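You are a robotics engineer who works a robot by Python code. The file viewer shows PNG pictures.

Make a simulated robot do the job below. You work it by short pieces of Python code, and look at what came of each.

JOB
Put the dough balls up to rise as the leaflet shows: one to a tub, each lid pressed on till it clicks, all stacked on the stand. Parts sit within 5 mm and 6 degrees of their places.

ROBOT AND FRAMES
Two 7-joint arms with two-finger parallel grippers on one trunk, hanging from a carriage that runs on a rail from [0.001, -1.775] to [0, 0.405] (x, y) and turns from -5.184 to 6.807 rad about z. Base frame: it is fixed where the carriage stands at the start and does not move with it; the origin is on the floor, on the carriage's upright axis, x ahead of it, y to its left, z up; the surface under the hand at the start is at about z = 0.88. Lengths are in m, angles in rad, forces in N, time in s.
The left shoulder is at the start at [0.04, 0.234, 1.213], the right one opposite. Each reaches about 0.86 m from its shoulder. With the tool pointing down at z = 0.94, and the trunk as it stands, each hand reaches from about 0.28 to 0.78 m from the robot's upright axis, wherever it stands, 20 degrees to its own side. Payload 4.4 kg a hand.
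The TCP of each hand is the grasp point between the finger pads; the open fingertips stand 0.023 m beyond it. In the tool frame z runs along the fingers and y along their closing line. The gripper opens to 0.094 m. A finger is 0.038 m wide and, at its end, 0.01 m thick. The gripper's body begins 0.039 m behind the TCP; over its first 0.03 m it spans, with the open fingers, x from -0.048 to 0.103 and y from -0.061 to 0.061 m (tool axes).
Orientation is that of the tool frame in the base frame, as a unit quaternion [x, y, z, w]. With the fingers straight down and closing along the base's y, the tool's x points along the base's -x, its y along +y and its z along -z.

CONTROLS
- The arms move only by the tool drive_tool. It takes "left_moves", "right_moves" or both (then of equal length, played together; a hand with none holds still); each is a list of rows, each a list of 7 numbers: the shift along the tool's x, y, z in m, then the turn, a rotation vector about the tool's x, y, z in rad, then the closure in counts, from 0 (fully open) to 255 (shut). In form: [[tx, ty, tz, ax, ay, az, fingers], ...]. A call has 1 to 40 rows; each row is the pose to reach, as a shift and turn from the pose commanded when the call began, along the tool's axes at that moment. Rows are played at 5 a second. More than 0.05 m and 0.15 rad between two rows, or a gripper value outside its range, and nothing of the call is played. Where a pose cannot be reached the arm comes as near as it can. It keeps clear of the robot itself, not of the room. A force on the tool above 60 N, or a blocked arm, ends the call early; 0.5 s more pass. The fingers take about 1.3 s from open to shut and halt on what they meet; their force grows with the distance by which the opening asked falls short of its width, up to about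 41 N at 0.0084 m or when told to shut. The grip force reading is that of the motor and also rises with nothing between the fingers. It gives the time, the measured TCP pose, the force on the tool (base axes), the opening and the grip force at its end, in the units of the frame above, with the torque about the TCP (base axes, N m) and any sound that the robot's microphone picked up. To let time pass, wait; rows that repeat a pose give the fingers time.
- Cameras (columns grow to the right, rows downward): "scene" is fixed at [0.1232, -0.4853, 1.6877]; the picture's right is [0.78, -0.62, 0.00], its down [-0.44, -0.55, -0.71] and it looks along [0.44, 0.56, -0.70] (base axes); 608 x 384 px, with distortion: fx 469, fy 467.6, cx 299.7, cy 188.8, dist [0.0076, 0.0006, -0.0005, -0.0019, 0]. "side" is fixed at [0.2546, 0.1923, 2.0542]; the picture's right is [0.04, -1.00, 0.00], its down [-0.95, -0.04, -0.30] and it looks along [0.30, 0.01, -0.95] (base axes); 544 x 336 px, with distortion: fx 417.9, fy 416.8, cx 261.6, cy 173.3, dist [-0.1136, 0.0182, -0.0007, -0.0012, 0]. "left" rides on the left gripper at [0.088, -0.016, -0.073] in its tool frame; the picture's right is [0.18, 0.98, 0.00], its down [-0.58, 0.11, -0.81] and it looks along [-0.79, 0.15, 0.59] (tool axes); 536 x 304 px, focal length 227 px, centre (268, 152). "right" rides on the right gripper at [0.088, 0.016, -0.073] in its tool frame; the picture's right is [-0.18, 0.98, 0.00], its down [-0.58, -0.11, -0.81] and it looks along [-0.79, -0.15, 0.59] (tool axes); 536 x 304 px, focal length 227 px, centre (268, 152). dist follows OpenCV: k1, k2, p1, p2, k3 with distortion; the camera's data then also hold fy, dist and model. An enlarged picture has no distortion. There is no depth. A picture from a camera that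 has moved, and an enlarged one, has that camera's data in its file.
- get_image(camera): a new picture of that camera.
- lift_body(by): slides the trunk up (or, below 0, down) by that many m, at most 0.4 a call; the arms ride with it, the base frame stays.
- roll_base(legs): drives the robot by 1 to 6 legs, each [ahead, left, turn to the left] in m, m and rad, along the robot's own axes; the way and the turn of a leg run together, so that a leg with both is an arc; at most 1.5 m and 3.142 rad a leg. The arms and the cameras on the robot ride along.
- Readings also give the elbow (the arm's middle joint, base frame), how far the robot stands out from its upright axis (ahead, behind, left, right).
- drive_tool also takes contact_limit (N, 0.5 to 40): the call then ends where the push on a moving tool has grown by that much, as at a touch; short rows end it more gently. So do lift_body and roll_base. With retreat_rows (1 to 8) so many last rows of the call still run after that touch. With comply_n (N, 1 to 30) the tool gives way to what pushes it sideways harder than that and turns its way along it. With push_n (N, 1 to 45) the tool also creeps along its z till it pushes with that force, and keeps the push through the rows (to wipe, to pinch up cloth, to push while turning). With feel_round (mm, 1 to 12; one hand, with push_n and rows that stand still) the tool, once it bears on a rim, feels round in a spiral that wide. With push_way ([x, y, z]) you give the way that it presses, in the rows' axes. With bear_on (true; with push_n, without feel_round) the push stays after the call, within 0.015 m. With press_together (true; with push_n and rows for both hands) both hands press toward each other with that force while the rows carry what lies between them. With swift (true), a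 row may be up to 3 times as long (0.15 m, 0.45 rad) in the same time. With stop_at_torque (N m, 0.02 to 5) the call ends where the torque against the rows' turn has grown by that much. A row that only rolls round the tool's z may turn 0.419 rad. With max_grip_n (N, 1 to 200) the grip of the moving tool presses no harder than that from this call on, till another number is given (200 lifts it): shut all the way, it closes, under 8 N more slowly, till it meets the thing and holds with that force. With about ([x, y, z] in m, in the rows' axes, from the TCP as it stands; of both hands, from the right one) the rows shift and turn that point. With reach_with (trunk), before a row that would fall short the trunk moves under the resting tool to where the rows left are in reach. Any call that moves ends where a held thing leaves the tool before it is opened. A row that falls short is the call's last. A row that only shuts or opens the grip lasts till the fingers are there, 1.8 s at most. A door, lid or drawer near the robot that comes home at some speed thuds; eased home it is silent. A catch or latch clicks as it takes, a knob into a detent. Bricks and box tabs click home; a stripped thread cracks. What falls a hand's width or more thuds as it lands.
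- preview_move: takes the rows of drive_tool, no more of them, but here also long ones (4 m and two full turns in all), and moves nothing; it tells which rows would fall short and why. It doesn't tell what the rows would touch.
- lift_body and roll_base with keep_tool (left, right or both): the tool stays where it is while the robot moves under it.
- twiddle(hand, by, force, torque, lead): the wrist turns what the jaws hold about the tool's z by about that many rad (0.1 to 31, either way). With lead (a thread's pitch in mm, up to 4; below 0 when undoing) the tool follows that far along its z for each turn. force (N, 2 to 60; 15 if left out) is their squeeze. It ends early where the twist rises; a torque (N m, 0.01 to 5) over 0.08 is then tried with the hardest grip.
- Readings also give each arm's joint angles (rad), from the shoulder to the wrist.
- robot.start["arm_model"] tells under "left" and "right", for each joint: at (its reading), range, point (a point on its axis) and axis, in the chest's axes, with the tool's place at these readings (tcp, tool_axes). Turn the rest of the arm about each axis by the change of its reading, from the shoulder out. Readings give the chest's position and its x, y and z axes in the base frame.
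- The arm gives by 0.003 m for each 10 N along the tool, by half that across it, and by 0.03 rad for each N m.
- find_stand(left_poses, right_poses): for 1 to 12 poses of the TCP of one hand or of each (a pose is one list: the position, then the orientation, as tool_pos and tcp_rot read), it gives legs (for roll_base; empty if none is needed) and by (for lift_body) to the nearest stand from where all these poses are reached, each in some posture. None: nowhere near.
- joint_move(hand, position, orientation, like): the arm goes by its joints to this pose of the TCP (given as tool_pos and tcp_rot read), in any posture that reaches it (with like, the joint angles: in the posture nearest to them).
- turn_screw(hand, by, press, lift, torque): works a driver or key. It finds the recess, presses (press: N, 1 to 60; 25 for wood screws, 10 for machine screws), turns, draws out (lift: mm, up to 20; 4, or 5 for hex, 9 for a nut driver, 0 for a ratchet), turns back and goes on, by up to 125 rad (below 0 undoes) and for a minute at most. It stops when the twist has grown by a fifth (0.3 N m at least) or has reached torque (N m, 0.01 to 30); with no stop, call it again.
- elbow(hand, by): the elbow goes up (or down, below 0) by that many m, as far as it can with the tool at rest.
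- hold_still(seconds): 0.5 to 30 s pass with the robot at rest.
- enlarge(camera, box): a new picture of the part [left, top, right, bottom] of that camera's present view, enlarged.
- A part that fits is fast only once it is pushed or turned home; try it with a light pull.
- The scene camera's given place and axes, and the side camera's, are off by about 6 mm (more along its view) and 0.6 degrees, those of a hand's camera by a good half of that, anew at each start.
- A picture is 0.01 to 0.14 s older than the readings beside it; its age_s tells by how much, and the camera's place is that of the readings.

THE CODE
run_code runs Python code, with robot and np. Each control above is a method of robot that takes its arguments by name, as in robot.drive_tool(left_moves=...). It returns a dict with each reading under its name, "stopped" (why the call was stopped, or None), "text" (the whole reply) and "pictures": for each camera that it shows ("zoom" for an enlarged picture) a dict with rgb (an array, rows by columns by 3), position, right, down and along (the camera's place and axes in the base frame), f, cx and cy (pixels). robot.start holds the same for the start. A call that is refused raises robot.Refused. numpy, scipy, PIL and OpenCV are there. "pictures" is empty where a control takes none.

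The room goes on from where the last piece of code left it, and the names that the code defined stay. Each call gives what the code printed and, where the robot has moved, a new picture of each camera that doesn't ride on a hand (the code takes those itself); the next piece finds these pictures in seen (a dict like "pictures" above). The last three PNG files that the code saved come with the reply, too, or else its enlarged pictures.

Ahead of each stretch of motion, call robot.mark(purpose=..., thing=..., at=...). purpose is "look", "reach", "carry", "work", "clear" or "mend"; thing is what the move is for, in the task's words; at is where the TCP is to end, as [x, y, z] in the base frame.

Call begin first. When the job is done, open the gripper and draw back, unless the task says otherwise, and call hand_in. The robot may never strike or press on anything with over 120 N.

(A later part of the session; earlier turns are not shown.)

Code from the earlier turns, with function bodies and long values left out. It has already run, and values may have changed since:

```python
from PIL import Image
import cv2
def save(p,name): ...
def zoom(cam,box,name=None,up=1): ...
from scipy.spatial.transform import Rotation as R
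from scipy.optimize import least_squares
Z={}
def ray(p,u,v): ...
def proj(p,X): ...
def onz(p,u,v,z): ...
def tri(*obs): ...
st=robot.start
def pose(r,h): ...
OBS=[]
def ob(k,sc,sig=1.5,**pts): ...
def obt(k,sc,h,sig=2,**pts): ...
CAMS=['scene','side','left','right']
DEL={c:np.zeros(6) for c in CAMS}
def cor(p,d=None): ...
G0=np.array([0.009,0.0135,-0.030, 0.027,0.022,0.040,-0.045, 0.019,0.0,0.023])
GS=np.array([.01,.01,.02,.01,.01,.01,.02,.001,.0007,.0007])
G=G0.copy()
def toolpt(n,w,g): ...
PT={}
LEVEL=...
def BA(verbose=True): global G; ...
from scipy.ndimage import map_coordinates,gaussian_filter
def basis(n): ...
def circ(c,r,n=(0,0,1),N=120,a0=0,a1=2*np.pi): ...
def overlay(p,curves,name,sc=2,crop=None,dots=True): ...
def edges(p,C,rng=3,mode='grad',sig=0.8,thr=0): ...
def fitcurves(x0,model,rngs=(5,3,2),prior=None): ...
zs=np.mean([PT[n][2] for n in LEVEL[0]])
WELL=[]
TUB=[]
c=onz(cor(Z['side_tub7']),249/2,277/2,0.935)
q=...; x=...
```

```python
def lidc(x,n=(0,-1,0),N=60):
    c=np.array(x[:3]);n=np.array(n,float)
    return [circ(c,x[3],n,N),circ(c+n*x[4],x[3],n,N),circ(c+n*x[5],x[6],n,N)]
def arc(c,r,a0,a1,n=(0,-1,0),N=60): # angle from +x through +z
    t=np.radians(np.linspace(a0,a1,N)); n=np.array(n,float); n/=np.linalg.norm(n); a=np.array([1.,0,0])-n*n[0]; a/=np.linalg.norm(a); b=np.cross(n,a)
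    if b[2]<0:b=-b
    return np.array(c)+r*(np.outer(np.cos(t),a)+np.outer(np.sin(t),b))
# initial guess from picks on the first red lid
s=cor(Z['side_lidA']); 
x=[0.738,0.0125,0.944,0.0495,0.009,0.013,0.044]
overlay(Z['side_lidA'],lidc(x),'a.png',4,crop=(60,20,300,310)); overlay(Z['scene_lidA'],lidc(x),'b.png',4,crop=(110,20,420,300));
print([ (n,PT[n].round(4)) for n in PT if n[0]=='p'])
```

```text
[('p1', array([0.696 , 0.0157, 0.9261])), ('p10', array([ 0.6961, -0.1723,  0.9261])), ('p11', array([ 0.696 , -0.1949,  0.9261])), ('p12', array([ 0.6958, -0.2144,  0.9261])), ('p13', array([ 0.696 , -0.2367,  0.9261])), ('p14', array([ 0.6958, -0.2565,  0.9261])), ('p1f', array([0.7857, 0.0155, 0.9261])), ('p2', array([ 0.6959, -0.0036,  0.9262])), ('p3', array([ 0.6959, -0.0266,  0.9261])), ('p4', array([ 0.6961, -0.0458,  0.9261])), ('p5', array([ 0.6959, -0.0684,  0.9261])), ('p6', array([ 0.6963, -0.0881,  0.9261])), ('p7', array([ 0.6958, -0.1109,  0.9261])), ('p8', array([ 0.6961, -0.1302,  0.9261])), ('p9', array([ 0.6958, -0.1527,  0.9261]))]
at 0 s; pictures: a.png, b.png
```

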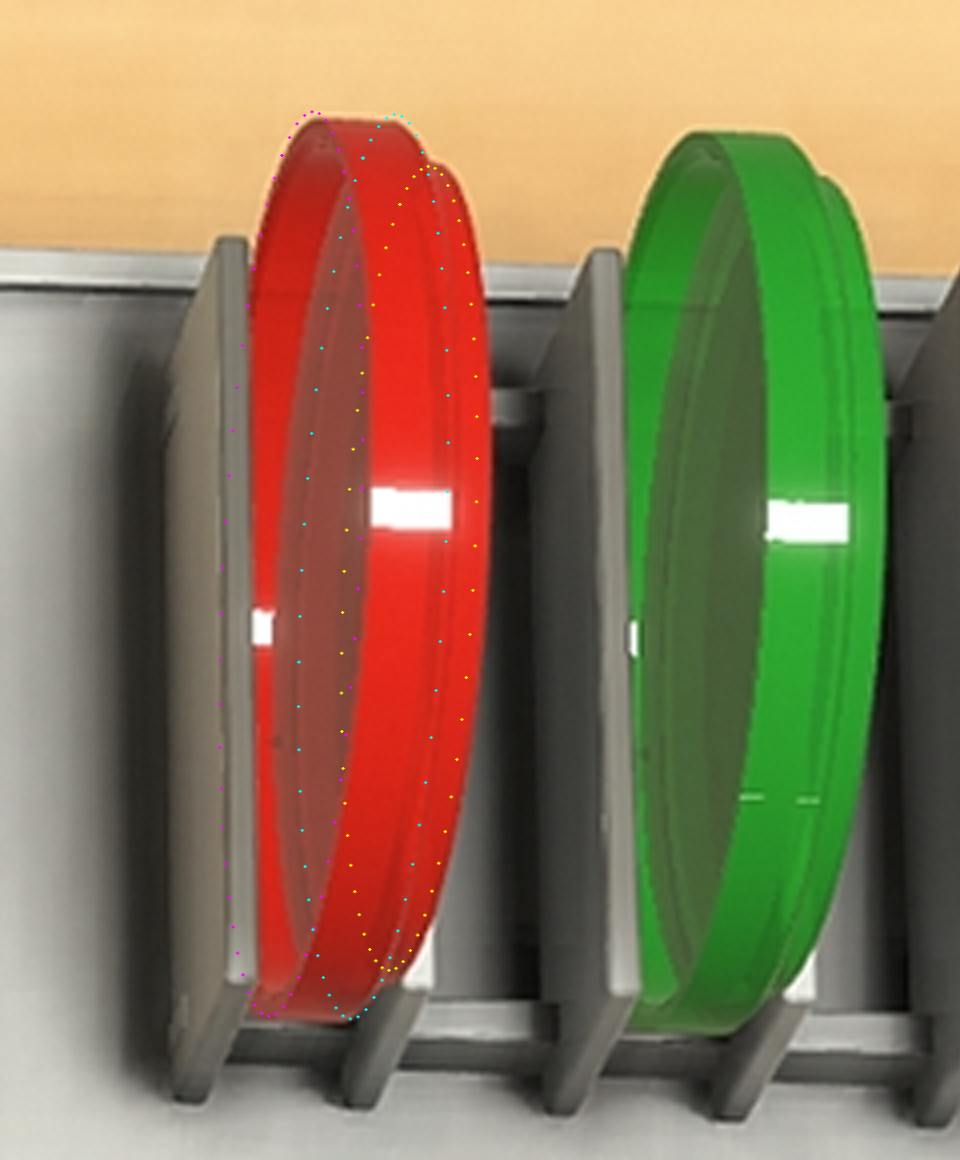

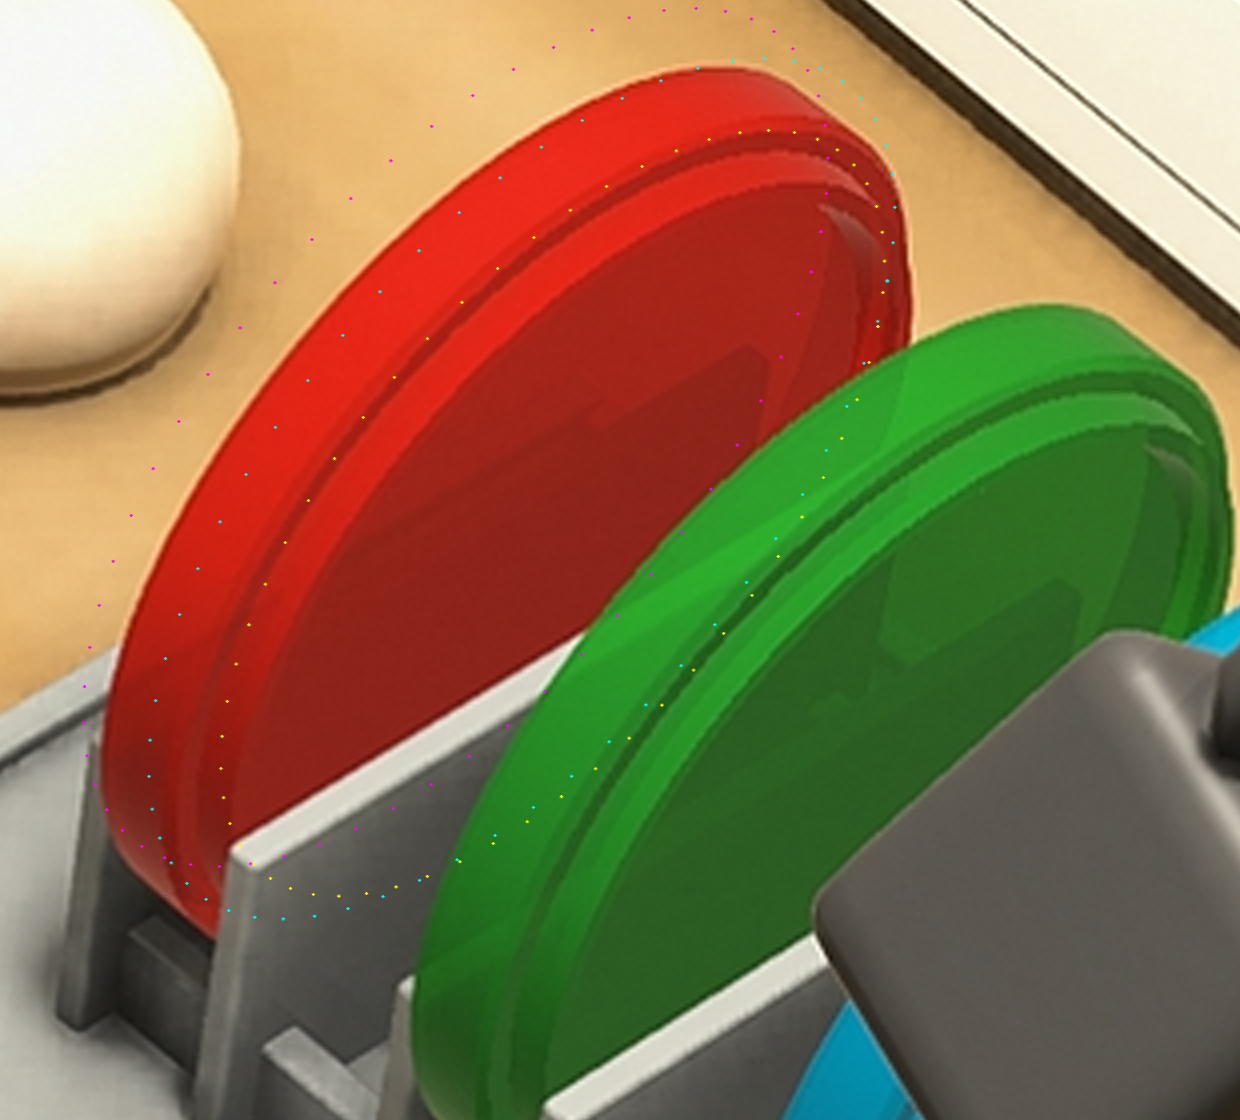

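```python
def lidmodel(x):
    c=np.array(x[:3]); n=np.array([x[7],-1,x[8]]); n/=np.linalg.norm(n); Rr,h1,h2,r=x[3:7]
    A,B=Z['side_lidA'],Z['scene_lidA']; o=[]
    for dy in (0,-0.0421):
        cc=c+[0,dy,0]
        o+=[(A,arc(cc,Rr,-30,15,n),'grad'),(A,arc(cc,Rr,60,160,n),'grad'),(A,arc(cc+n*h2,r,35,170,n),'grad'),(A,arc(cc+n*h1,Rr,25,45,n,20),'grad'),
            (B,arc(cc,Rr,60,190,n),'grad'),(B,arc(cc+n*h2,r,60,170,n),'grad'),(B,arc(cc+n*h1,Rr,20,45,n,20),'grad')]
    return o
x,q=fitcurves([0.7405,0.0125,0.937,0.0495,0.009,0.014,0.0445,0,0],lidmodel,rngs=(4,3,2,1.5),prior=[1,1,1,1,1,1,1,.01,.01]); print(x,q); LX=x
n=np.array([x[7],-1,x[8]])
overlay(Z['side_lidA'],lidc(x,n),'a.png',4,crop=(60,20,300,310)); overlay(Z['scene_lidA'],lidc(x,n),'b.png',4,crop=(110,20,420,300));
Z['side_ballA']=zoom('side',[270,165,370,240]); Z['scene_ballA']=zoom('scene',[235,200,375,260]); Z['side_ballB']=zoom('side',[360,160,465,225]); Z['scene_ballB']=zoom('scene',[335,250,475,340]);Z['scene_ballC']=zoom('scene',[300,140,401,204])
for k in Z:
    if 'cam' not in Z[k]: Z[k]['cam']=k.split('_')[0]; Z[k]['rd']={h:pose(st,h) for h in('left','right')}
save(cv2.resize(Z['scene_ballA']['rgb'],None,fx=2.5,fy=2.5,interpolation=cv2.INTER_CUBIC),'c.png')
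print('wall',onz(cor(Z['side_tubs']),137/2,0,0.88),onz(cor(Z['side_tubs']),0,630/2,0.88),onz(cor(Z['scene_leaf']),103/2.5,131/2.5,0.88))
```

```text
[ 0.7404  0.0115  0.9368  0.0495  0.0087  0.0136  0.0453 -0.0011 -0.0234] (0.24, 683)
wall [0.8562 0.911  0.88  ] [0.4811 0.9102 0.88  ] [1.0876 0.9066 0.88  ]
at 0 s; pictures: a.png, b.png, c.png
```

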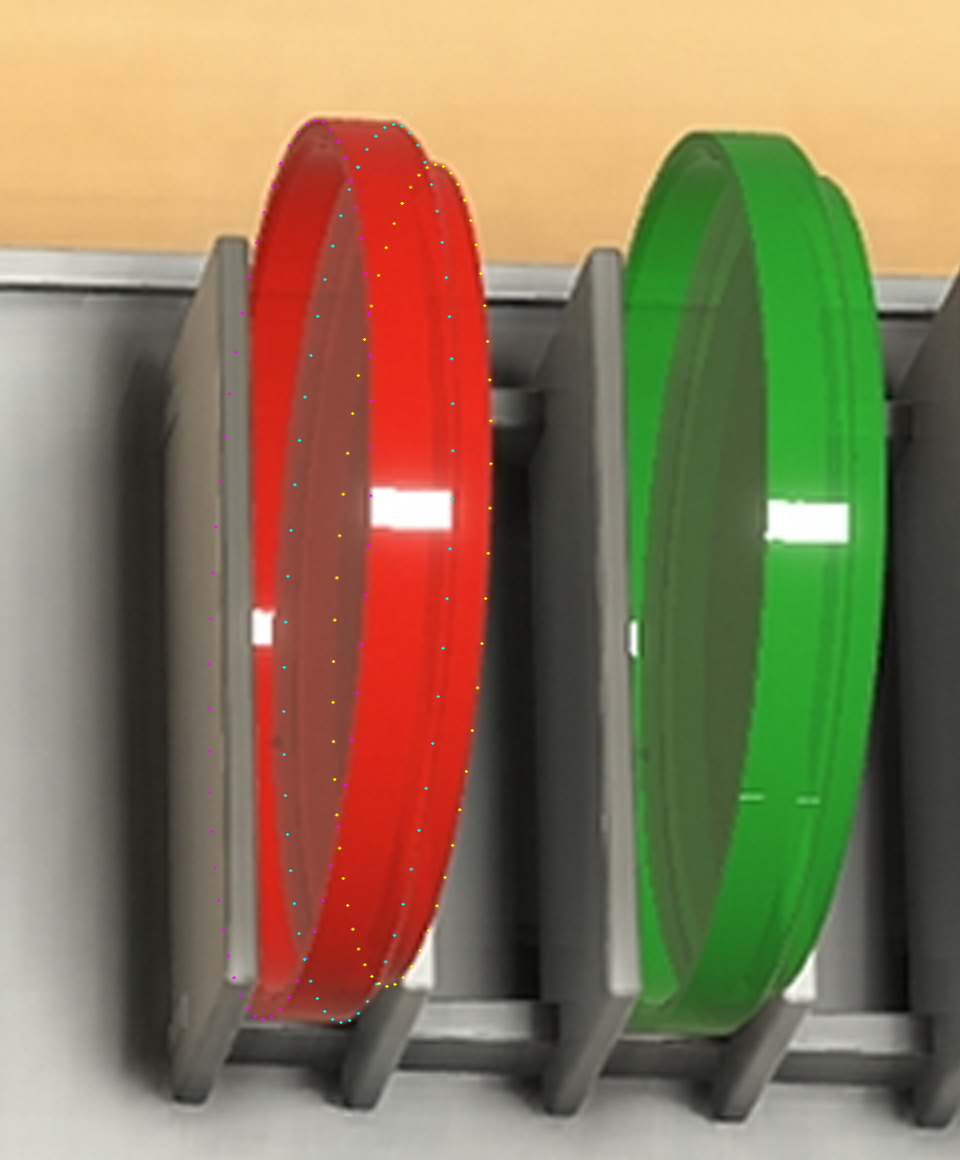

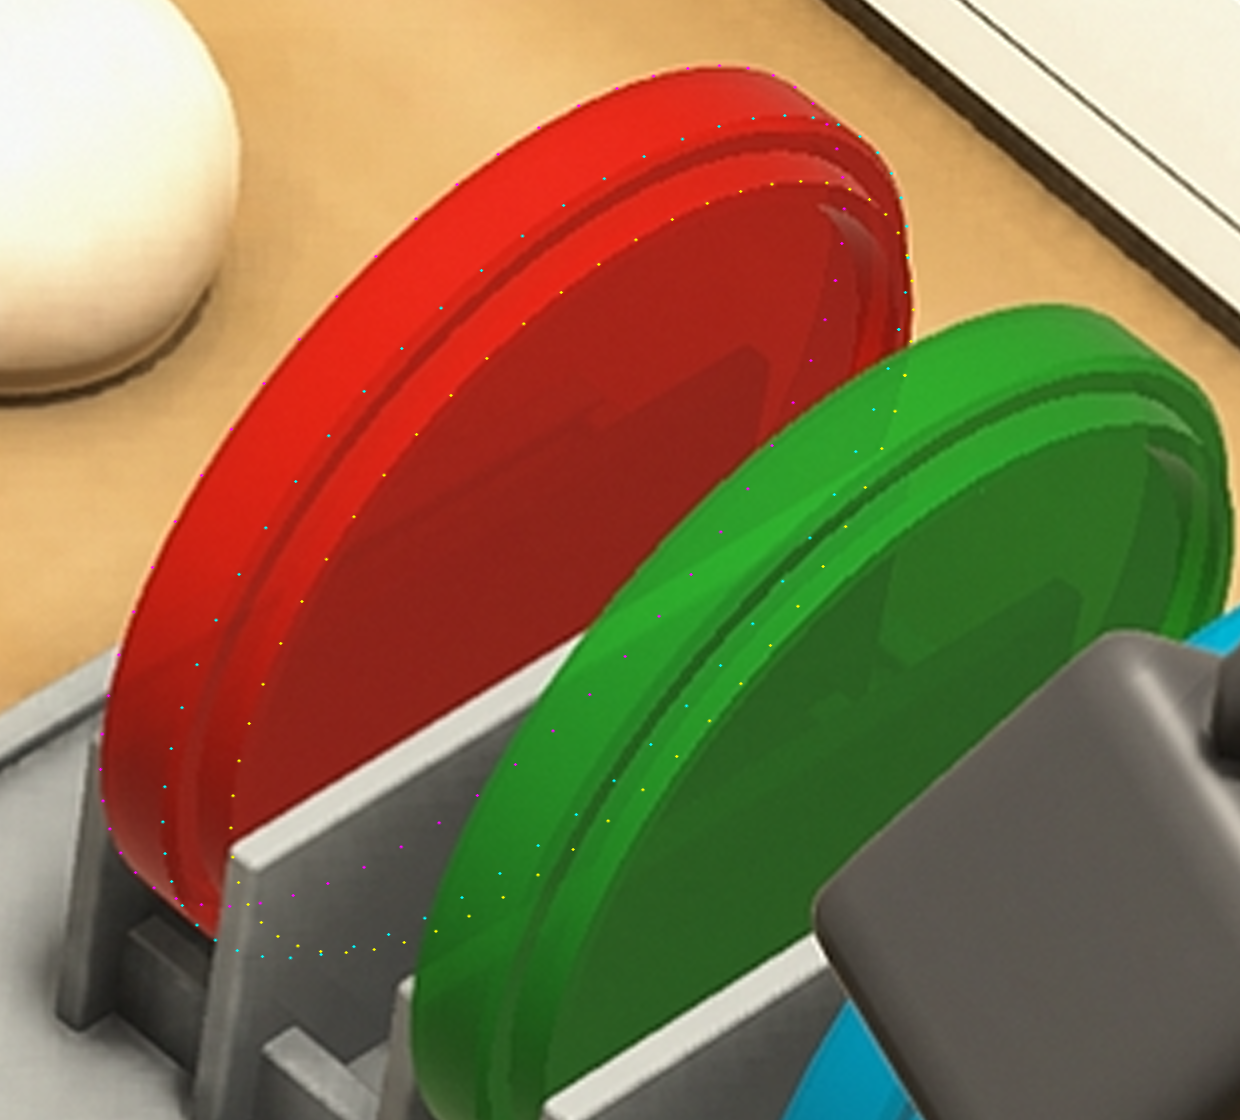

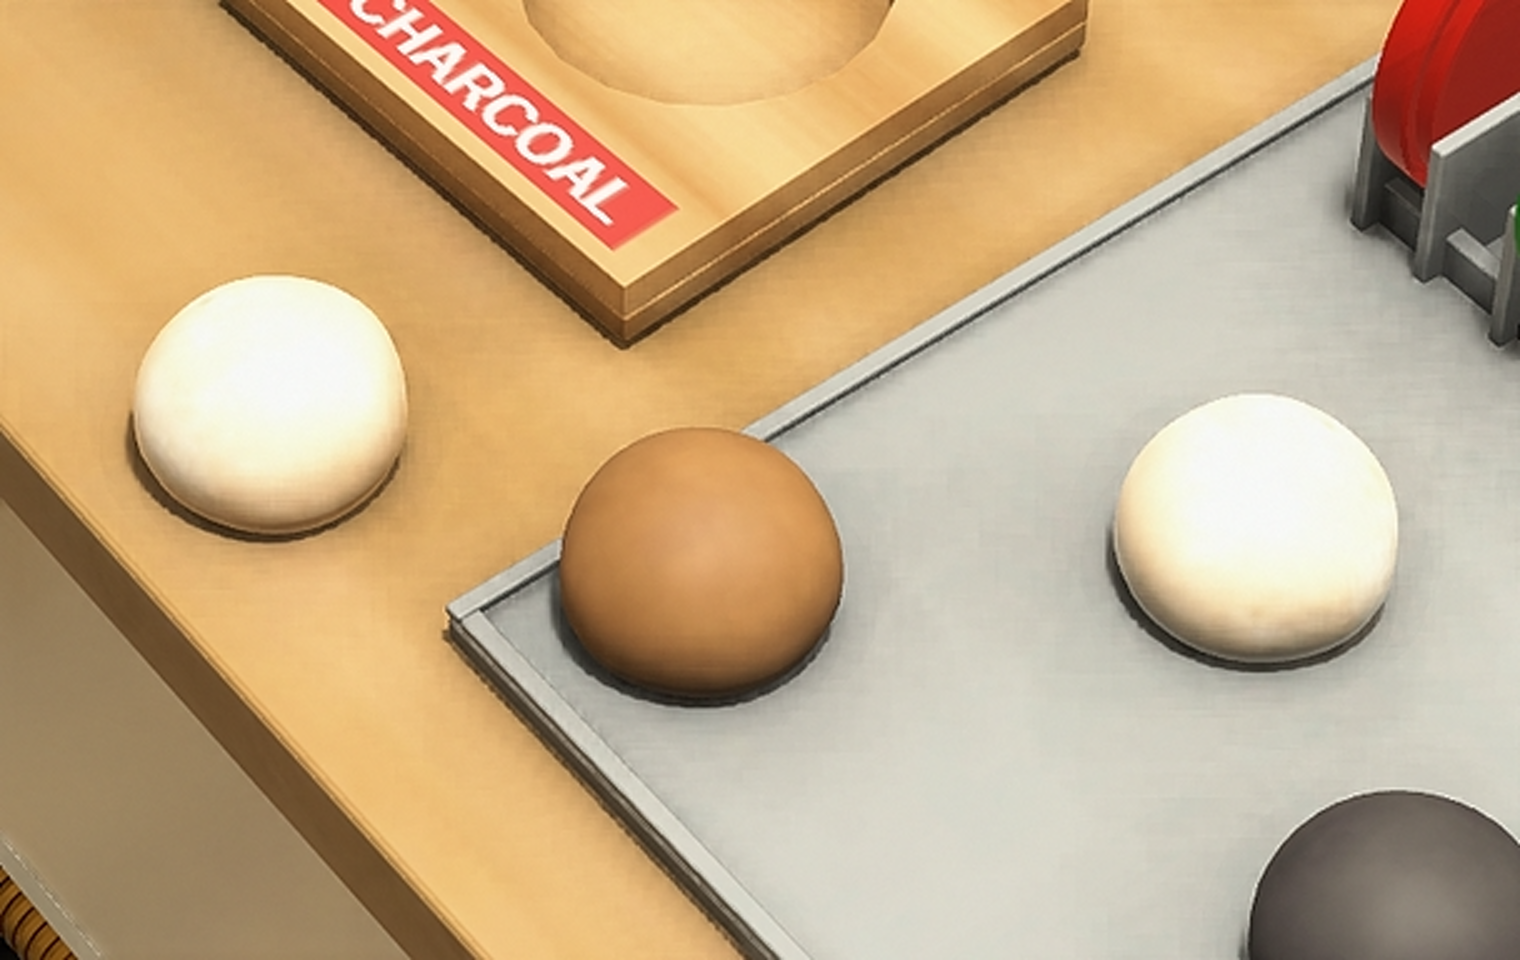

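```python
def sil(p,c,a,b,a0=0,a1=360,N=80):
    "outline of a spheroid seen from picture p; angle 90 = top side"
    o=cor(p)['position']; S=np.array([a,a,b]); e=(o-c)/S; d=np.linalg.norm(e); n=e/d
    u=np.cross([0,0,1],n);u/=np.linalg.norm(u);v=np.cross(n,u); t=np.radians(np.linspace(a0,a1,N))
    return c+S*(n/d+np.sqrt(1-1/d**2)*(np.outer(np.cos(t),u)+np.outer(np.sin(t),v)))
def pic(cam,c,half=0.07,rd=None,name=None,up=2):
    "enlarged picture round the point c"
    b=dict(seen0[cam]) if cam in('scene','side') else robot.get_image(camera=cam)['pictures'][cam]
    b['cam']=cam; q=cor(b); X=np.array(c)-q['position']; zz=X@q['along']; xn,yn=X@q['right']/zz,X@q['down']/zz
    k=b.get('dist',[0,0])[:2]; r2=xn*xn+yn*yn; f=1+k[0]*r2+k[1]*r2*r2
    u,v=b['cx']+b['f']*xn*f,b['cy']+b['f']*yn*f; H,W=b['rgb'].shape[:2]; hv=max(half*b['f']/zz,H/12); hu=hv*W/H
    u=np.clip(u,hu,W-hu); v=np.clip(v,hv,H-hv)
    box=[int(max(0,round(u-hu))),int(max(0,round(v-hv))),int(min(W,round(u+hu))),int(min(H,round(v+hv)))]
    z=zoom(cam,box,name,up); z['cam']=cam; z['rd']=dict(CUR); return z
seen0=st['pictures']; CUR={h:pose(st,h) for h in('left','right')}
g={'W1':(76,598),'W2':(86,130),'W3':(344,380),'B1':(240,534),'B2':(647,521),'C1':(501,460),'C2':(833,375)}
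BALL={};ims=[]
for k,(u,v) in g.items():
    c=onz(cor(Z['side_tray']),u/2,v/2,0.902 if k in('W1','W2','C2') else 0.908)
    A=pic('side',c,0.04); B=pic('scene',c,0.04) if k!='C2' else Z['right_f2']
    x,q=fitcurves(np.r_[c,0.028,0.026],lambda x:[(A,sil(A,x[:3],x[3],x[4]),'grad'),(B,sil(B,x[:3],x[3],x[4],-30,210),'grad')],rngs=(8,5,3,2))
    print(k,x,q); BALL[k]=x
    if k in('W2','C1'): ims.append(np.hstack([overlay(P,[sil(P,x[:3],x[3],x[4])],None,2)[:660] for P in(A,B)]))
save(cv2.resize(np.vstack(ims),None,fx=.7,fy=.7,interpolation=cv2.INTER_AREA),'a.png')
```

```text
W1 [0.482  0.1135 0.8925 0.0279 0.0371] (0.34, 128)
W2 [0.7695 0.1118 0.8968 0.0279 0.0265] (0.3, 108)
W3 [ 0.6132 -0.0388  0.9055  0.0276  0.0285] (0.5, 125)
B1 [0.5215 0.0214 0.9021 0.0278 0.0355] (0.49, 118)
B2 [ 0.5357 -0.2082  0.9014  0.0285  0.0353] (0.47, 111)
C1 [ 0.569  -0.1274  0.8997  0.0285  0.0363] (0.69, 117)
C2 [ 0.6318 -0.3292  0.8886  0.028   0.0312] (0.26, 145)
at 0 s; pictures: a.png
```

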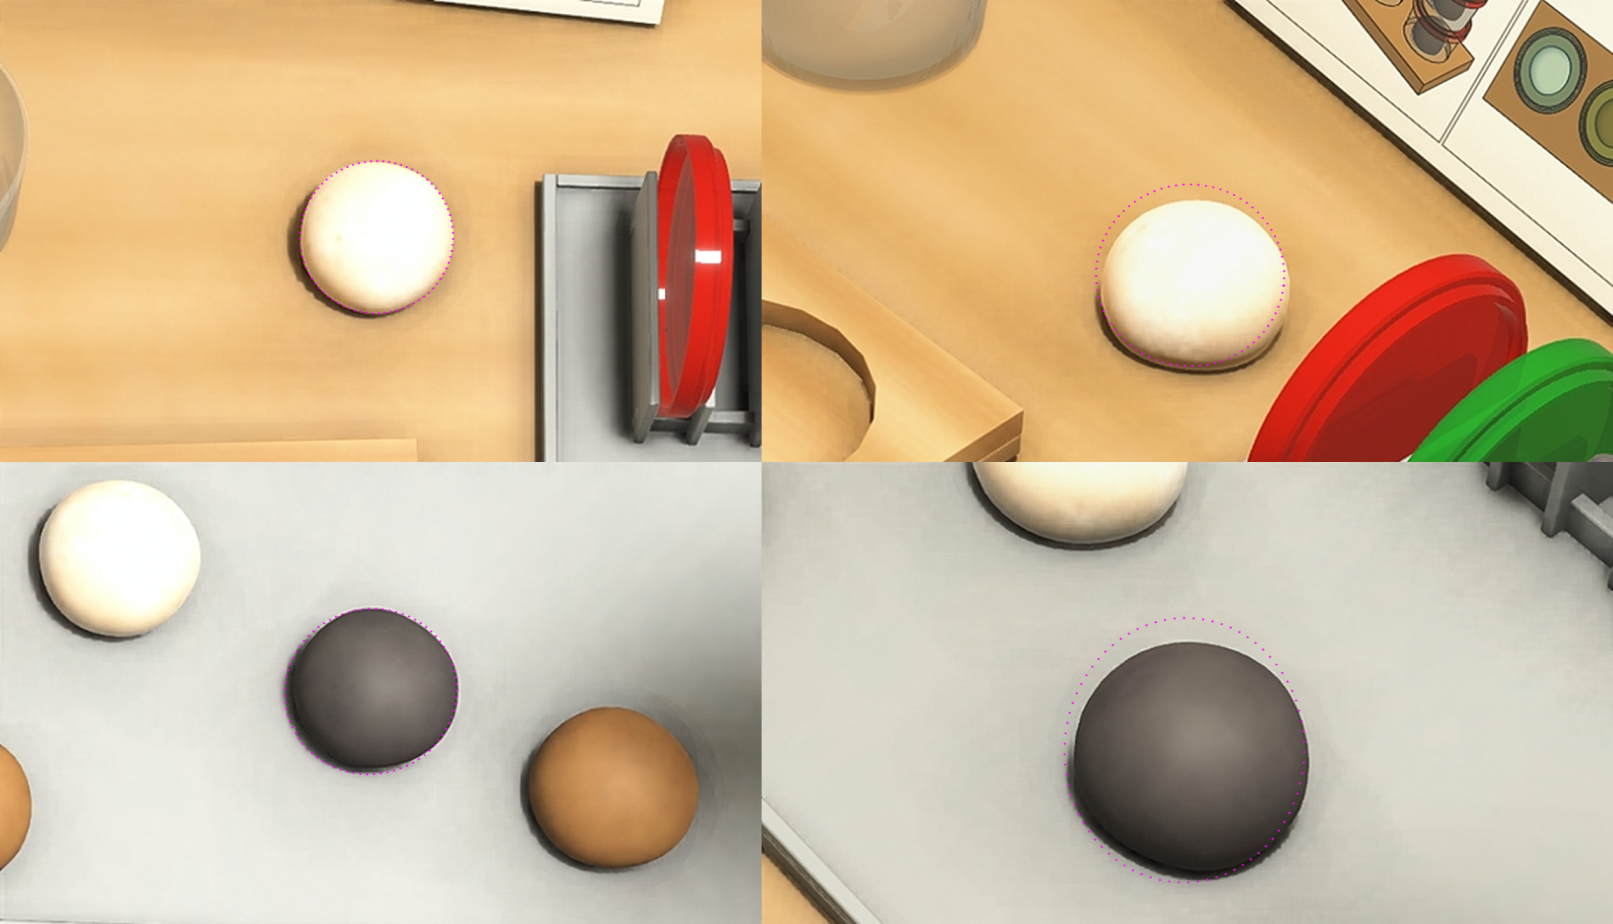

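```python
def dome(p,c,a,bu,bl,zb,N=90):
    "outline of a dome-shaped ball: convex hull of its rings"
    from scipy.spatial import ConvexHull
    q=cor(p); P=[]
    for t in np.linspace(-1.2,1.55,40):
        z=np.sin(t)*(bu if t>0 else bl); P.append(circ([c[0],c[1],max(c[2]+z,zb)],a*np.cos(t) if c[2]+z>=zb else 0.001,N=121))
    P=np.vstack(P); uv=proj(q,P); t=np.linspace(0,2*np.pi,N); D=np.c_[np.cos(t),np.sin(t)]
    S=uv@D.T; W=np.exp((S-S.max(0))/0.05); W/=W.sum(0)
    return W.T@P
ims=[];BP={}
for k,(u,v) in g.items():
    zb=0.880 if k in('W1','W2','C2') else 0.887
    c=onz(cor(Z['side_tray']),u/2,v/2,zb+0.015)
    A=pic('side',c,0.04); B=pic('scene',c,0.04) if k!='C2' else Z['right_f2']; BP[k]=(A,B)
    x,q=fitcurves(np.r_[c,0.028,0.025,0.02],lambda x:[(P,dome(P,x[:3],x[3],x[4],x[5],zb),'grad') for P in(A,B)],rngs=(6,4,2),prior=[1,1,.002,1,.003,.003])
    print(k,x,q); BALL[k]=x
    if k in('W2','C1'): ims.append(np.hstack([overlay(P,[dome(P,x[:3],x[3],x[4],x[5],zb)],None,2)[:660] for P in(A,B)]))
save(cv2.resize(np.vstack(ims),None,fx=.7,fy=.7,interpolation=cv2.INTER_AREA),'a.png')
```

```text
W1 [0.4821 0.1134 0.8906 0.0282 0.0255 0.016 ] (0.33, 171)
W2 [0.7719 0.1114 0.8894 0.0284 0.0266 0.0116] (0.49, 176)
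W3 [ 0.6149 -0.0406  0.8972  0.0285  0.0281  0.0106] (0.46, 152)
B1 [0.5222 0.0209 0.8979 0.0282 0.0272 0.0149] (0.43, 171)
B2 [ 0.5368 -0.2105  0.8987  0.0282  0.0263  0.021 ] (0.31, 171)
C1 [ 0.5703 -0.1294  0.8991  0.0282  0.0246  0.0013] (0.37, 146)
C2 [ 0.6318 -0.3292  0.8887  0.0281  0.0307  0.02  ] (0.26, 150)
at 0 s; pictures: a.png
```

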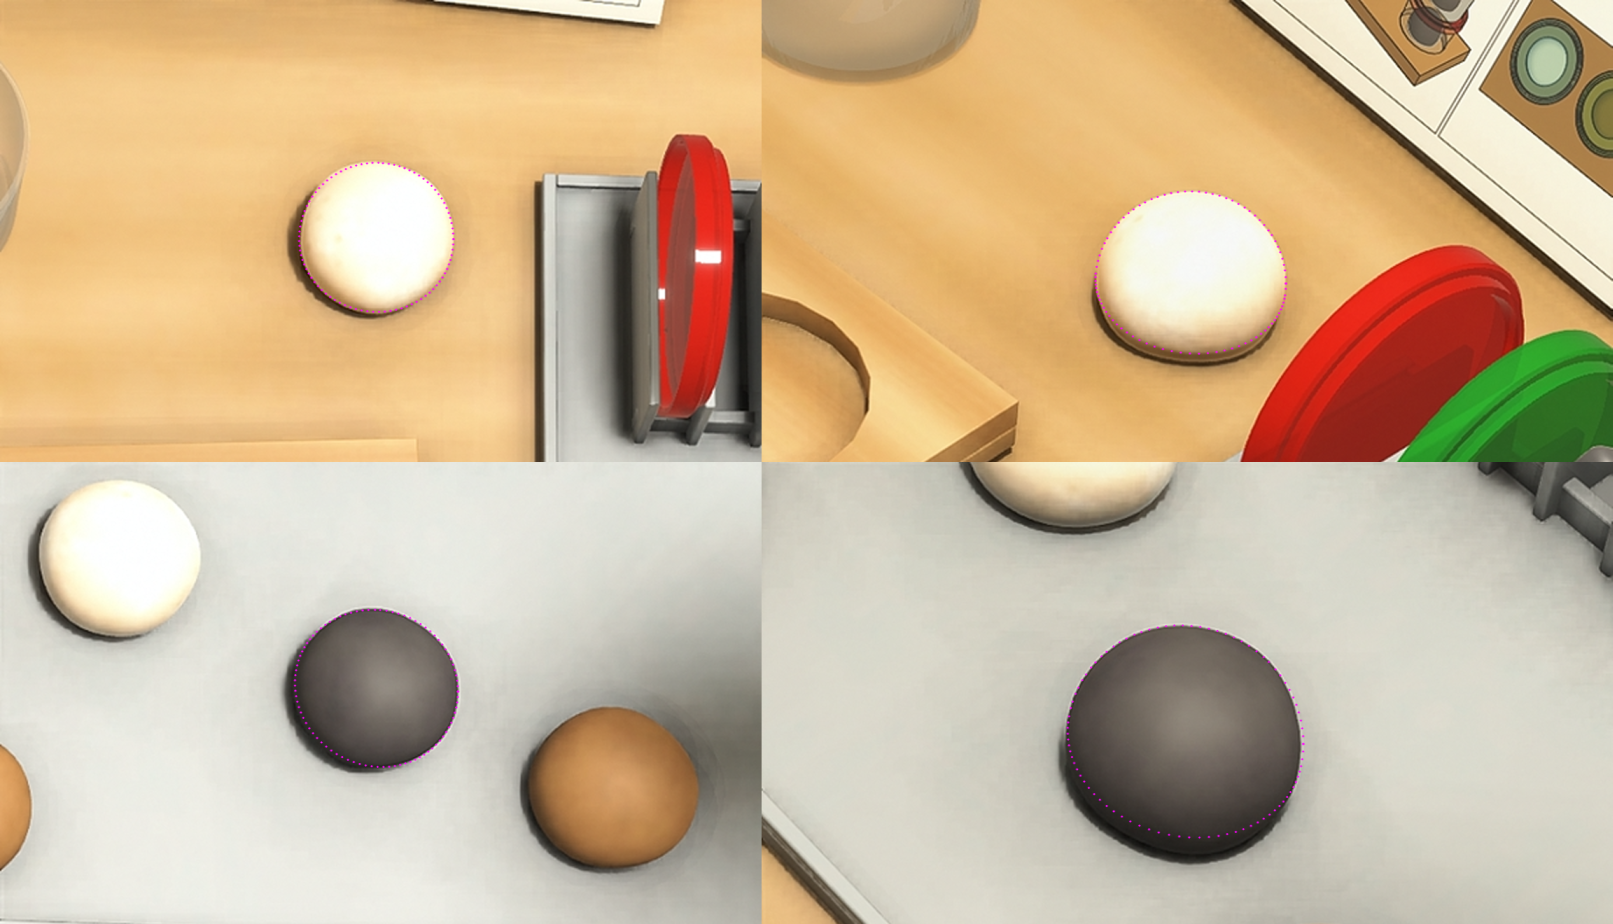

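```python
from scipy.spatial.transform import Slerp
AM=st['arm_model']
def fk(h,q):
    m=AM[h]; Rm=np.eye(3); t=np.zeros(3); pts=[]
    for i in range(7):
        p=Rm@np.array(m['point'][i])+t; a=Rm@np.array(m['axis'][i]); pts.append(p)
        Q=R.from_rotvec(a/np.linalg.norm(a)*(q[i]-m['at'][i])).as_matrix(); Rm=Q@Rm; t=Q@(t-p)+p
    return Rm@np.array(m['tcp'])+t,Rm@np.array(m['tool_axes']).T,pts
def ik(h,P,Rt,by,hd,cz=1.212,q0=None):
    m=AM[h]; B=R.from_euler('z',hd); p=B.inv().apply(np.array(P)-[0,by,cz]); Rr=(B.inv()*Rt).as_matrix(); q0=np.array(m['at'] if q0 is None else q0); rg=np.array(m['range'])
    q0=np.clip(q0,rg[:,0]+.03,rg[:,1]-.03)
    def res(q):
        t,M,pts=fk(h,q); return np.r_[(t-p)*100,R.from_matrix(M@Rr.T).as_rotvec()*20,(q-q0)*0.03]
    s=least_squares(res,q0,bounds=(rg[:,0]+.02,rg[:,1]-.02)); t,M,pts=fk(h,s.x)
    return s.x,round(float(np.linalg.norm(t-p)),4),round(float(np.linalg.norm(pts[5]-pts[1])),3),B.apply(pts[3])+[0,by,cz]
def down(yaw,tx=0,ty=0):
    "tool down with its x (camera side) at this yaw in degrees, then tilted about its own x and y"
    x=np.array([np.cos(np.radians(yaw)),np.sin(np.radians(yaw)),0]); z=np.array([0,0,-1.])
    return R.from_matrix(np.c_[x,np.cross(z,x),z])*R.from_euler('xy',[tx,ty],degrees=True)
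def tubgrip(c,al=181):
    "TCP pose for pinching the wall of the tub whose rim centre is c"
    rad=np.array([np.cos(np.radians(al)),np.sin(np.radians(al)),0]); return np.array(c[:3])+rad*0.0430+[0,0,0.002],down(al-90,-6.2)
def cnt(w): return float(np.clip(255*(1-w/0.094),0,255))
CMD={h:[pose(st,h)[0],pose(st,h)[1],0.0] for h in('left','right')}
LAST=st
def upd(r,show=True,hands=('left','right')):
    global LAST
    LAST=r
    for h in('left','right'): CUR[h]=pose(r,h)
    if show:
        print('t',r['t'],'stopped:',r['stopped'],*[l for l in r['text'].split('\n') if not l.startswith(('left_','right_','t:','trunk travel','robot x','stands out','chest'))])
        for h in hands:
            p,q,w=CUR[h]; print(' ',h,p,'err',((p-CMD[h][0])*1000).round(1),((q*CMD[h][1].inv()).as_rotvec()*1000).round(1),'w',w,'grip',r[h+'_gripper_force'],'F',r[h+'_wrist_force'],'T',r[h+'_torque'],'elb',r[h+'_elbow'])
def resync(h,rot=True):
    CMD[h][0]=CUR[h][0].copy()
    if rot: CMD[h][1]=CUR[h][1]
def path(h,wps,v=0.045,wv=0.135,acc=0.45,blend=0.04,n=None,start=None):
    "wps: (pos,rot,grip) or (pos,rot,grip,speed); returns poses, one a row, with rounded corners and eased ends"
    p0,r0,g0=CMD[h] if start is None else start
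    P=[np.array(p0)];Rs=[r0];Gs=[g0];V=[]
    for w in wps:
        P.append(P[-1] if w[0] is None else np.array(w[0],float)); Rs.append(Rs[-1] if w[1] is None else w[1]); Gs.append(Gs[-1] if w[2] is None else w[2]); V.append(w[3] if len(w)>3 else v)
    P=np.array(P); m=len(P)-1; L=np.linalg.norm(np.diff(P,axis=0),axis=1); u=np.linspace(0,m,400*m+1); k=np.minimum(u.astype(int),m-1); f=u-k
    X=P[k]+(P[k+1]-P[k])*f[:,None]
    for i in range(1,m):
        b=min(blend,L[i-1]*.49,L[i]*.49)
        if b<1e-4: continue
        a0,a1=i-b/L[i-1],i+b/L[i]; A=P[i]+(P[i-1]-P[i])*b/L[i-1]; B=P[i]+(P[i+1]-P[i])*b/L[i]; s=(u>=a0)&(u<=a1)
        t=np.where(u[s]<i,(u[s]-a0)/(i-a0)*.5,.5+(u[s]-i)/(a1-i)*.5)[:,None]; X[s]=(1-t)**2*A+2*t*(1-t)*P[i]+t*t*B
    sl=Slerp(np.arange(m+1),R.concatenate(Rs)); Q=sl(u); Gd=np.interp(u,np.arange(m+1),Gs)
    ds=np.maximum(np.linalg.norm(np.diff(X,axis=0),axis=1)/np.array(V)[k[:-1]],(Q[:-1].inv()*Q[1:]).magnitude()/wv)+1e-9
    S=np.r_[0,np.cumsum(ds)]; T=S[-1]; ta=min(1/acc,np.sqrt(T/acc)); tot=T/(acc*ta)+ta
    N=max(int(np.ceil(tot)),1) if n is None else n; t=np.linspace(0,tot,N+1)[1:]
    s=np.where(t<ta,.5*acc*t*t,np.where(t>tot-ta,T-.5*acc*(tot-t)**2,.5*acc*ta*ta+acc*ta*(t-ta))); uu=np.interp(s,S,u); uu[-1]=m
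    return [(np.array([np.interp(a,u,X[:,j]) for j in range(3)]),sl(a),float(np.interp(a,u,Gd))) for a in uu]
def rows(h,ps):
    p0,r0,_=CMD[h]; return [[*map(float,r0.inv().apply(p-p0)),*map(float,(r0.inv()*r).as_rotvec()),float(round(g))] for p,r,g in ps]
def play(L=None,Rr=None,show=True,**kw):
    d={h:list(p) for h,p in(('left',L),('right',Rr)) if p is not None}; n=max(map(len,d.values()))
    for h in d: d[h]+=[d[h][-1]]*(n-len(d[h]))
    assert n<=40,n
    r=robot.drive_tool(**{h+'_moves':rows(h,p) for h,p in d.items()},**kw)
    for h in d: CMD[h]=[d[h][-1][0].copy(),d[h][-1][1],d[h][-1][2]]
    upd(r,show,tuple(d))
    if r['stopped'] or 'push_n' in kw:
        for h in d: resync(h,False)
    return r
def prev(L=None,Rr=None):
    d={h:list(p) for h,p in(('left',L),('right',Rr)) if p is not None}; n=max(map(len,d.values()))
    for h in d: d[h]+=[d[h][-1]]*(n-len(d[h]))
    r=robot.preview_move(**{h+'_moves':rows(h,p) for h,p in d.items()}); print(n,'rows:',r['text']); return r
def mark(purpose,thing,at): robot.mark(purpose=purpose,thing=thing,at=[round(float(a),4) for a in at])
RIM=[0.947,1.006,1.065]
tests=[('T6',*tubgrip(TUB[5])),('T5',*tubgrip(TUB[4],195)),('T7',*tubgrip(TUB[6])),('W2',[.772,.111,.92],down(90))]+[('w%d'%i,*tubgrip([w[0],w[1],.947])) for i,w in enumerate(WELL)]
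for n,p,r in tests: print(n,*ik('left',p,r,0.14,-0.55))
print()
tests=[('T%d'%(i+1),*tubgrip(TUB[i])) for i in range(4)]+[('W1',[.482,.113,.92],down(90))]+[('lid%d'%i,[w[0],w[1],.975],down(90)) for i,w in enumerate(WELL)]
for n,p,r in tests: print(n,*ik('left',p,r,0.18,0))
tests=[('C2',[.632,-.329,.92],down(180)),('g',[.62,.265,.96],down(180)),('g2',[.62,.265,1.08],down(180)),('lid7',[.72,-.248,.972],down(180,0,-30)),('lid1',[.72,0,.972],down(180,0,-30))]
for n,p,r in tests: print(n,r.apply([0,0,1]),*ik('right',p,r,0.18,0))
```

```text
T6 [ 0.5211  1.5506 -0.8778  0.9206  1.7902 -1.1706 -1.6751] 0.0 0.655 [0.3802 0.6204 1.1945]
T5 [ 0.5721  1.5405 -0.8503  1.292   1.5638 -1.2045 -1.0062] 0.0 0.597 [0.3827 0.6185 1.1939]
T7 [ 0.9682  1.0606 -0.9792  1.3823  1.2078 -1.4919 -0.7633] 0.0 0.58 [0.4736 0.493  1.1098]
W2 [ 1.2054  0.5911 -1.1516  0.8618  1.2083 -1.528  -0.8062] 0.0 0.662 [0.5174 0.3147 1.107 ]
w0 [ 0.5607  1.6077 -0.8977  2.0701  1.3321 -1.2099 -0.4742] 0.0 0.413 [0.3715 0.6272 1.2134]
w1 [ 0.7303  1.2686 -0.8942  2.0479  1.2044 -1.5189 -0.299 ] 0.0 0.42 [0.4287 0.5629 1.1247]
w2 [ 0.935   0.9696 -1.0354  1.9211  1.1369 -1.6579 -0.1745] 0.0 0.454 [0.4786 0.4659 1.0858]

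T1 [ 0.919   1.071  -0.9963  1.7698  1.2154 -1.5256 -0.9487] 0.0 0.493 [0.2113 0.7305 1.1026]
T2 [ 0.856   1.1923 -0.9141  1.5856  1.2907 -1.4505 -1.2396] 0.0 0.537 [0.1743 0.7532 1.1206]
T3 [ 1.0901  0.9051 -1.0612  1.2697  1.2265 -1.4926 -1.267 ] 0.0 0.601 [0.2711 0.6921 1.1086]
T4 [ 1.1175  0.9402 -1.0299  0.9781  1.2642 -1.4507 -1.5854] 0.0 0.648 [0.265  0.7011 1.1202]
W1 [ 1.1379  0.1074 -1.3795  1.5247  1.1317 -1.6801 -0.2199] 0.0 0.551 [0.3835 0.424  1.0598]
lid0 [ 1.2208  0.5375 -1.1963  1.3846  1.2394 -1.6936 -0.8009] 0.0 0.58 [0.3601 0.5811 1.1072]
lid1 [ 1.2676  0.3037 -1.2583  1.2561  1.2265 -1.6809 -0.6832] 0.0 0.604 [0.3924 0.498  1.1117]
lid2 [ 1.3162  0.0231 -1.3034  0.9846  1.2144 -1.6398 -0.6563] 0.0 0.647 [0.4051 0.3929 1.1255]
C2 [ 0.  0. -1.] [ 1.2368  0.8016 -1.2838  0.8358  1.3709 -1.4485  0.0133] 0.0 0.665 [ 0.3093 -0.3025  1.1279]
g [ 0.  0. -1.] [ 1.3446 -0.1284 -1.3974  0.8103  1.2697 -1.5599  0.9208] 0.0 0.668 [0.3992 0.0241 1.1349]
g2 [ 0.  0. -1.] [ 1.5157 -0.1173 -1.3277  0.8584  1.3643 -1.7223  0.9534] 0.0 0.663 [0.4081 0.0196 1.1992]
lid7 [ 0.5   -0.    -0.866] [ 1.2456  0.7767 -1.2398  1.0512  1.1838 -1.0343  0.28  ] 0.0 0.637 [ 0.316  -0.2957  1.1296]
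lid1 [ 0.5   -0.    -0.866] [ 1.2851  0.4638 -1.3449  1.2232  0.9316 -1.1898  0.8019] 0.0 0.61 [ 0.3764 -0.1946  1.1205]
at 0 s; pictures: none, as the robot has not moved
```

```python
mark('reach','tub',[0.54,0.38,1.145])
r=robot.roll_base(legs=[[0,0.14,0],[0,0,-0.55]]); print(r['text']); upd(r,False)
for h in('left','right'): resync(h)
print(CUR['left'][1].as_matrix())
pg,rg_=tubgrip(TUB[5])
P=path('left',[(pg+[-0.012,0,0.11],rg_,cnt(0.018)),(pg+[-0.0055,0,0.05],rg_,cnt(0.018))])
prev(P)
```

```text
t: 3.0
left_tool_pos: [0.5389, 0.3852, 1.1457]
left_tcp_rot: [0.268, 0.963, 0.001, 0.0]
left_wrist_force: [0.1, 0.4, -0.2]
left_torque: [-0.04, 0.04, 0.05]
left_gripper_width: 0.094
left_gripper_force: 0.1
left_joint angles: [0.838, 1.695, -0.606, 2.117, 1.766, -1.728, 0.48]
left_elbow: [0.3442, 0.6447, 1.2495]
right_tool_pos: [0.3282, -0.3878, 1.2025]
right_tcp_rot: [0.269, 0.963, 0.0, 0.001]
right_wrist_force: [-0.7, -0.2, -0.9]
right_torque: [0.01, 0.02, 0.04]
right_gripper_width: 0.0939
right_gripper_force: 0.1
right_joint angles: [1.571, 0.773, -1.133, 1.581, 1.574, -2.011, 0.808]
right_elbow: [0.0364, -0.4346, 1.2259]
trunk travel left (down, up): [-0.35, 0.42]
robot x, y, heading: [0.0013, 0.1382, -0.546]
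stands out: [0.609, 0.094, 0.68, 0.557]
chest position: [0.0, 0.1401, 1.2134]
chest axes: [[0.8561, -0.5168, -0.0001], [0.5168, 0.8561, 0.0003], [-0.0001, -0.0003, 1.0]]
[[-0.8562  0.5166  0.0005]
 [ 0.5166  0.8562  0.0019]
 [ 0.0005  0.0019 -1.    ]]
12 rows: every row is in reach
at 3 s; pictures: scene, side
```

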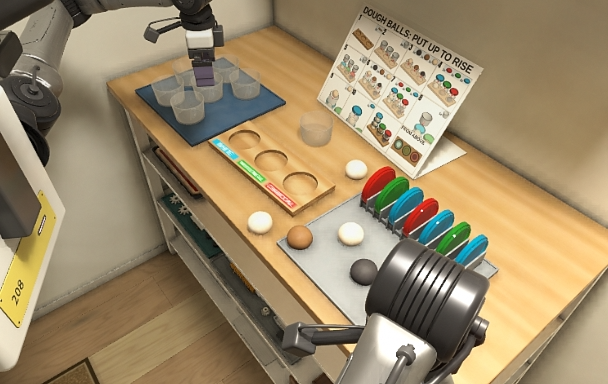

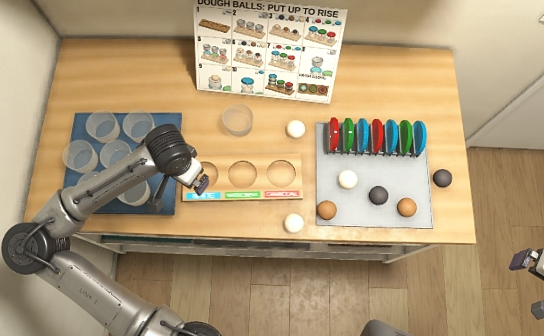

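```python
def hp(cam,box=None,name=None,up=2.5):
    if box is None:
        z=robot.get_image(camera=cam)['pictures'][cam]
        if name: save(cv2.resize(z['rgb'],None,fx=up,fy=up,interpolation=cv2.INTER_CUBIC),name)
    else: z=zoom(cam,box,name,up)
    z['cam']=cam; z['rd']=dict(CUR); return z
Z['scene_l1']=pic('scene',CUR['left'][0]+[0,0,0.02],0.05,name='a.png')
Z['side_l1']=pic('side',CUR['left'][0]+[0,0,0.02],0.05,name='b.png')
Z['left_1']=hp('left',None,'c.png',3)
def toolproj(k,h):
    t,r,w=Z[k]['rd'][h]; q=cor(Z[k])
    return {n:(proj(q,t+r.apply(toolpt(n,w,G)))[0]*2).round(0) for n in('fs_p_m','fs_m_m','b2_p_p','b1_p_p','b1_p_m','b2_p_m','tip_p_p','tip_m_p')}
print(toolproj('scene_l1','left'));print(toolproj('side_l1','left'))
```

```text
{'fs_p_m': array([528., 502.]), 'fs_m_m': array([643., 495.]), 'b2_p_p': array([444., 150.]), 'b1_p_p': array([440., 195.]), 'b1_p_m': array([429., 311.]), 'b2_p_m': array([424., 361.]), 'tip_p_p': array([547., 472.]), 'tip_m_p': array([736., 461.])}
{'fs_p_m': array([772., 533.]), 'fs_m_m': array([834., 446.]), 'b2_p_p': array([260., 291.]), 'b1_p_p': array([337., 341.]), 'b1_p_m': array([526., 464.]), 'b2_p_m': array([605., 516.]), 'tip_p_p': array([336., 350.]), 'tip_m_p': array([446., 205.])}
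at 3 s; pictures: a.png, b.png, c.png
```

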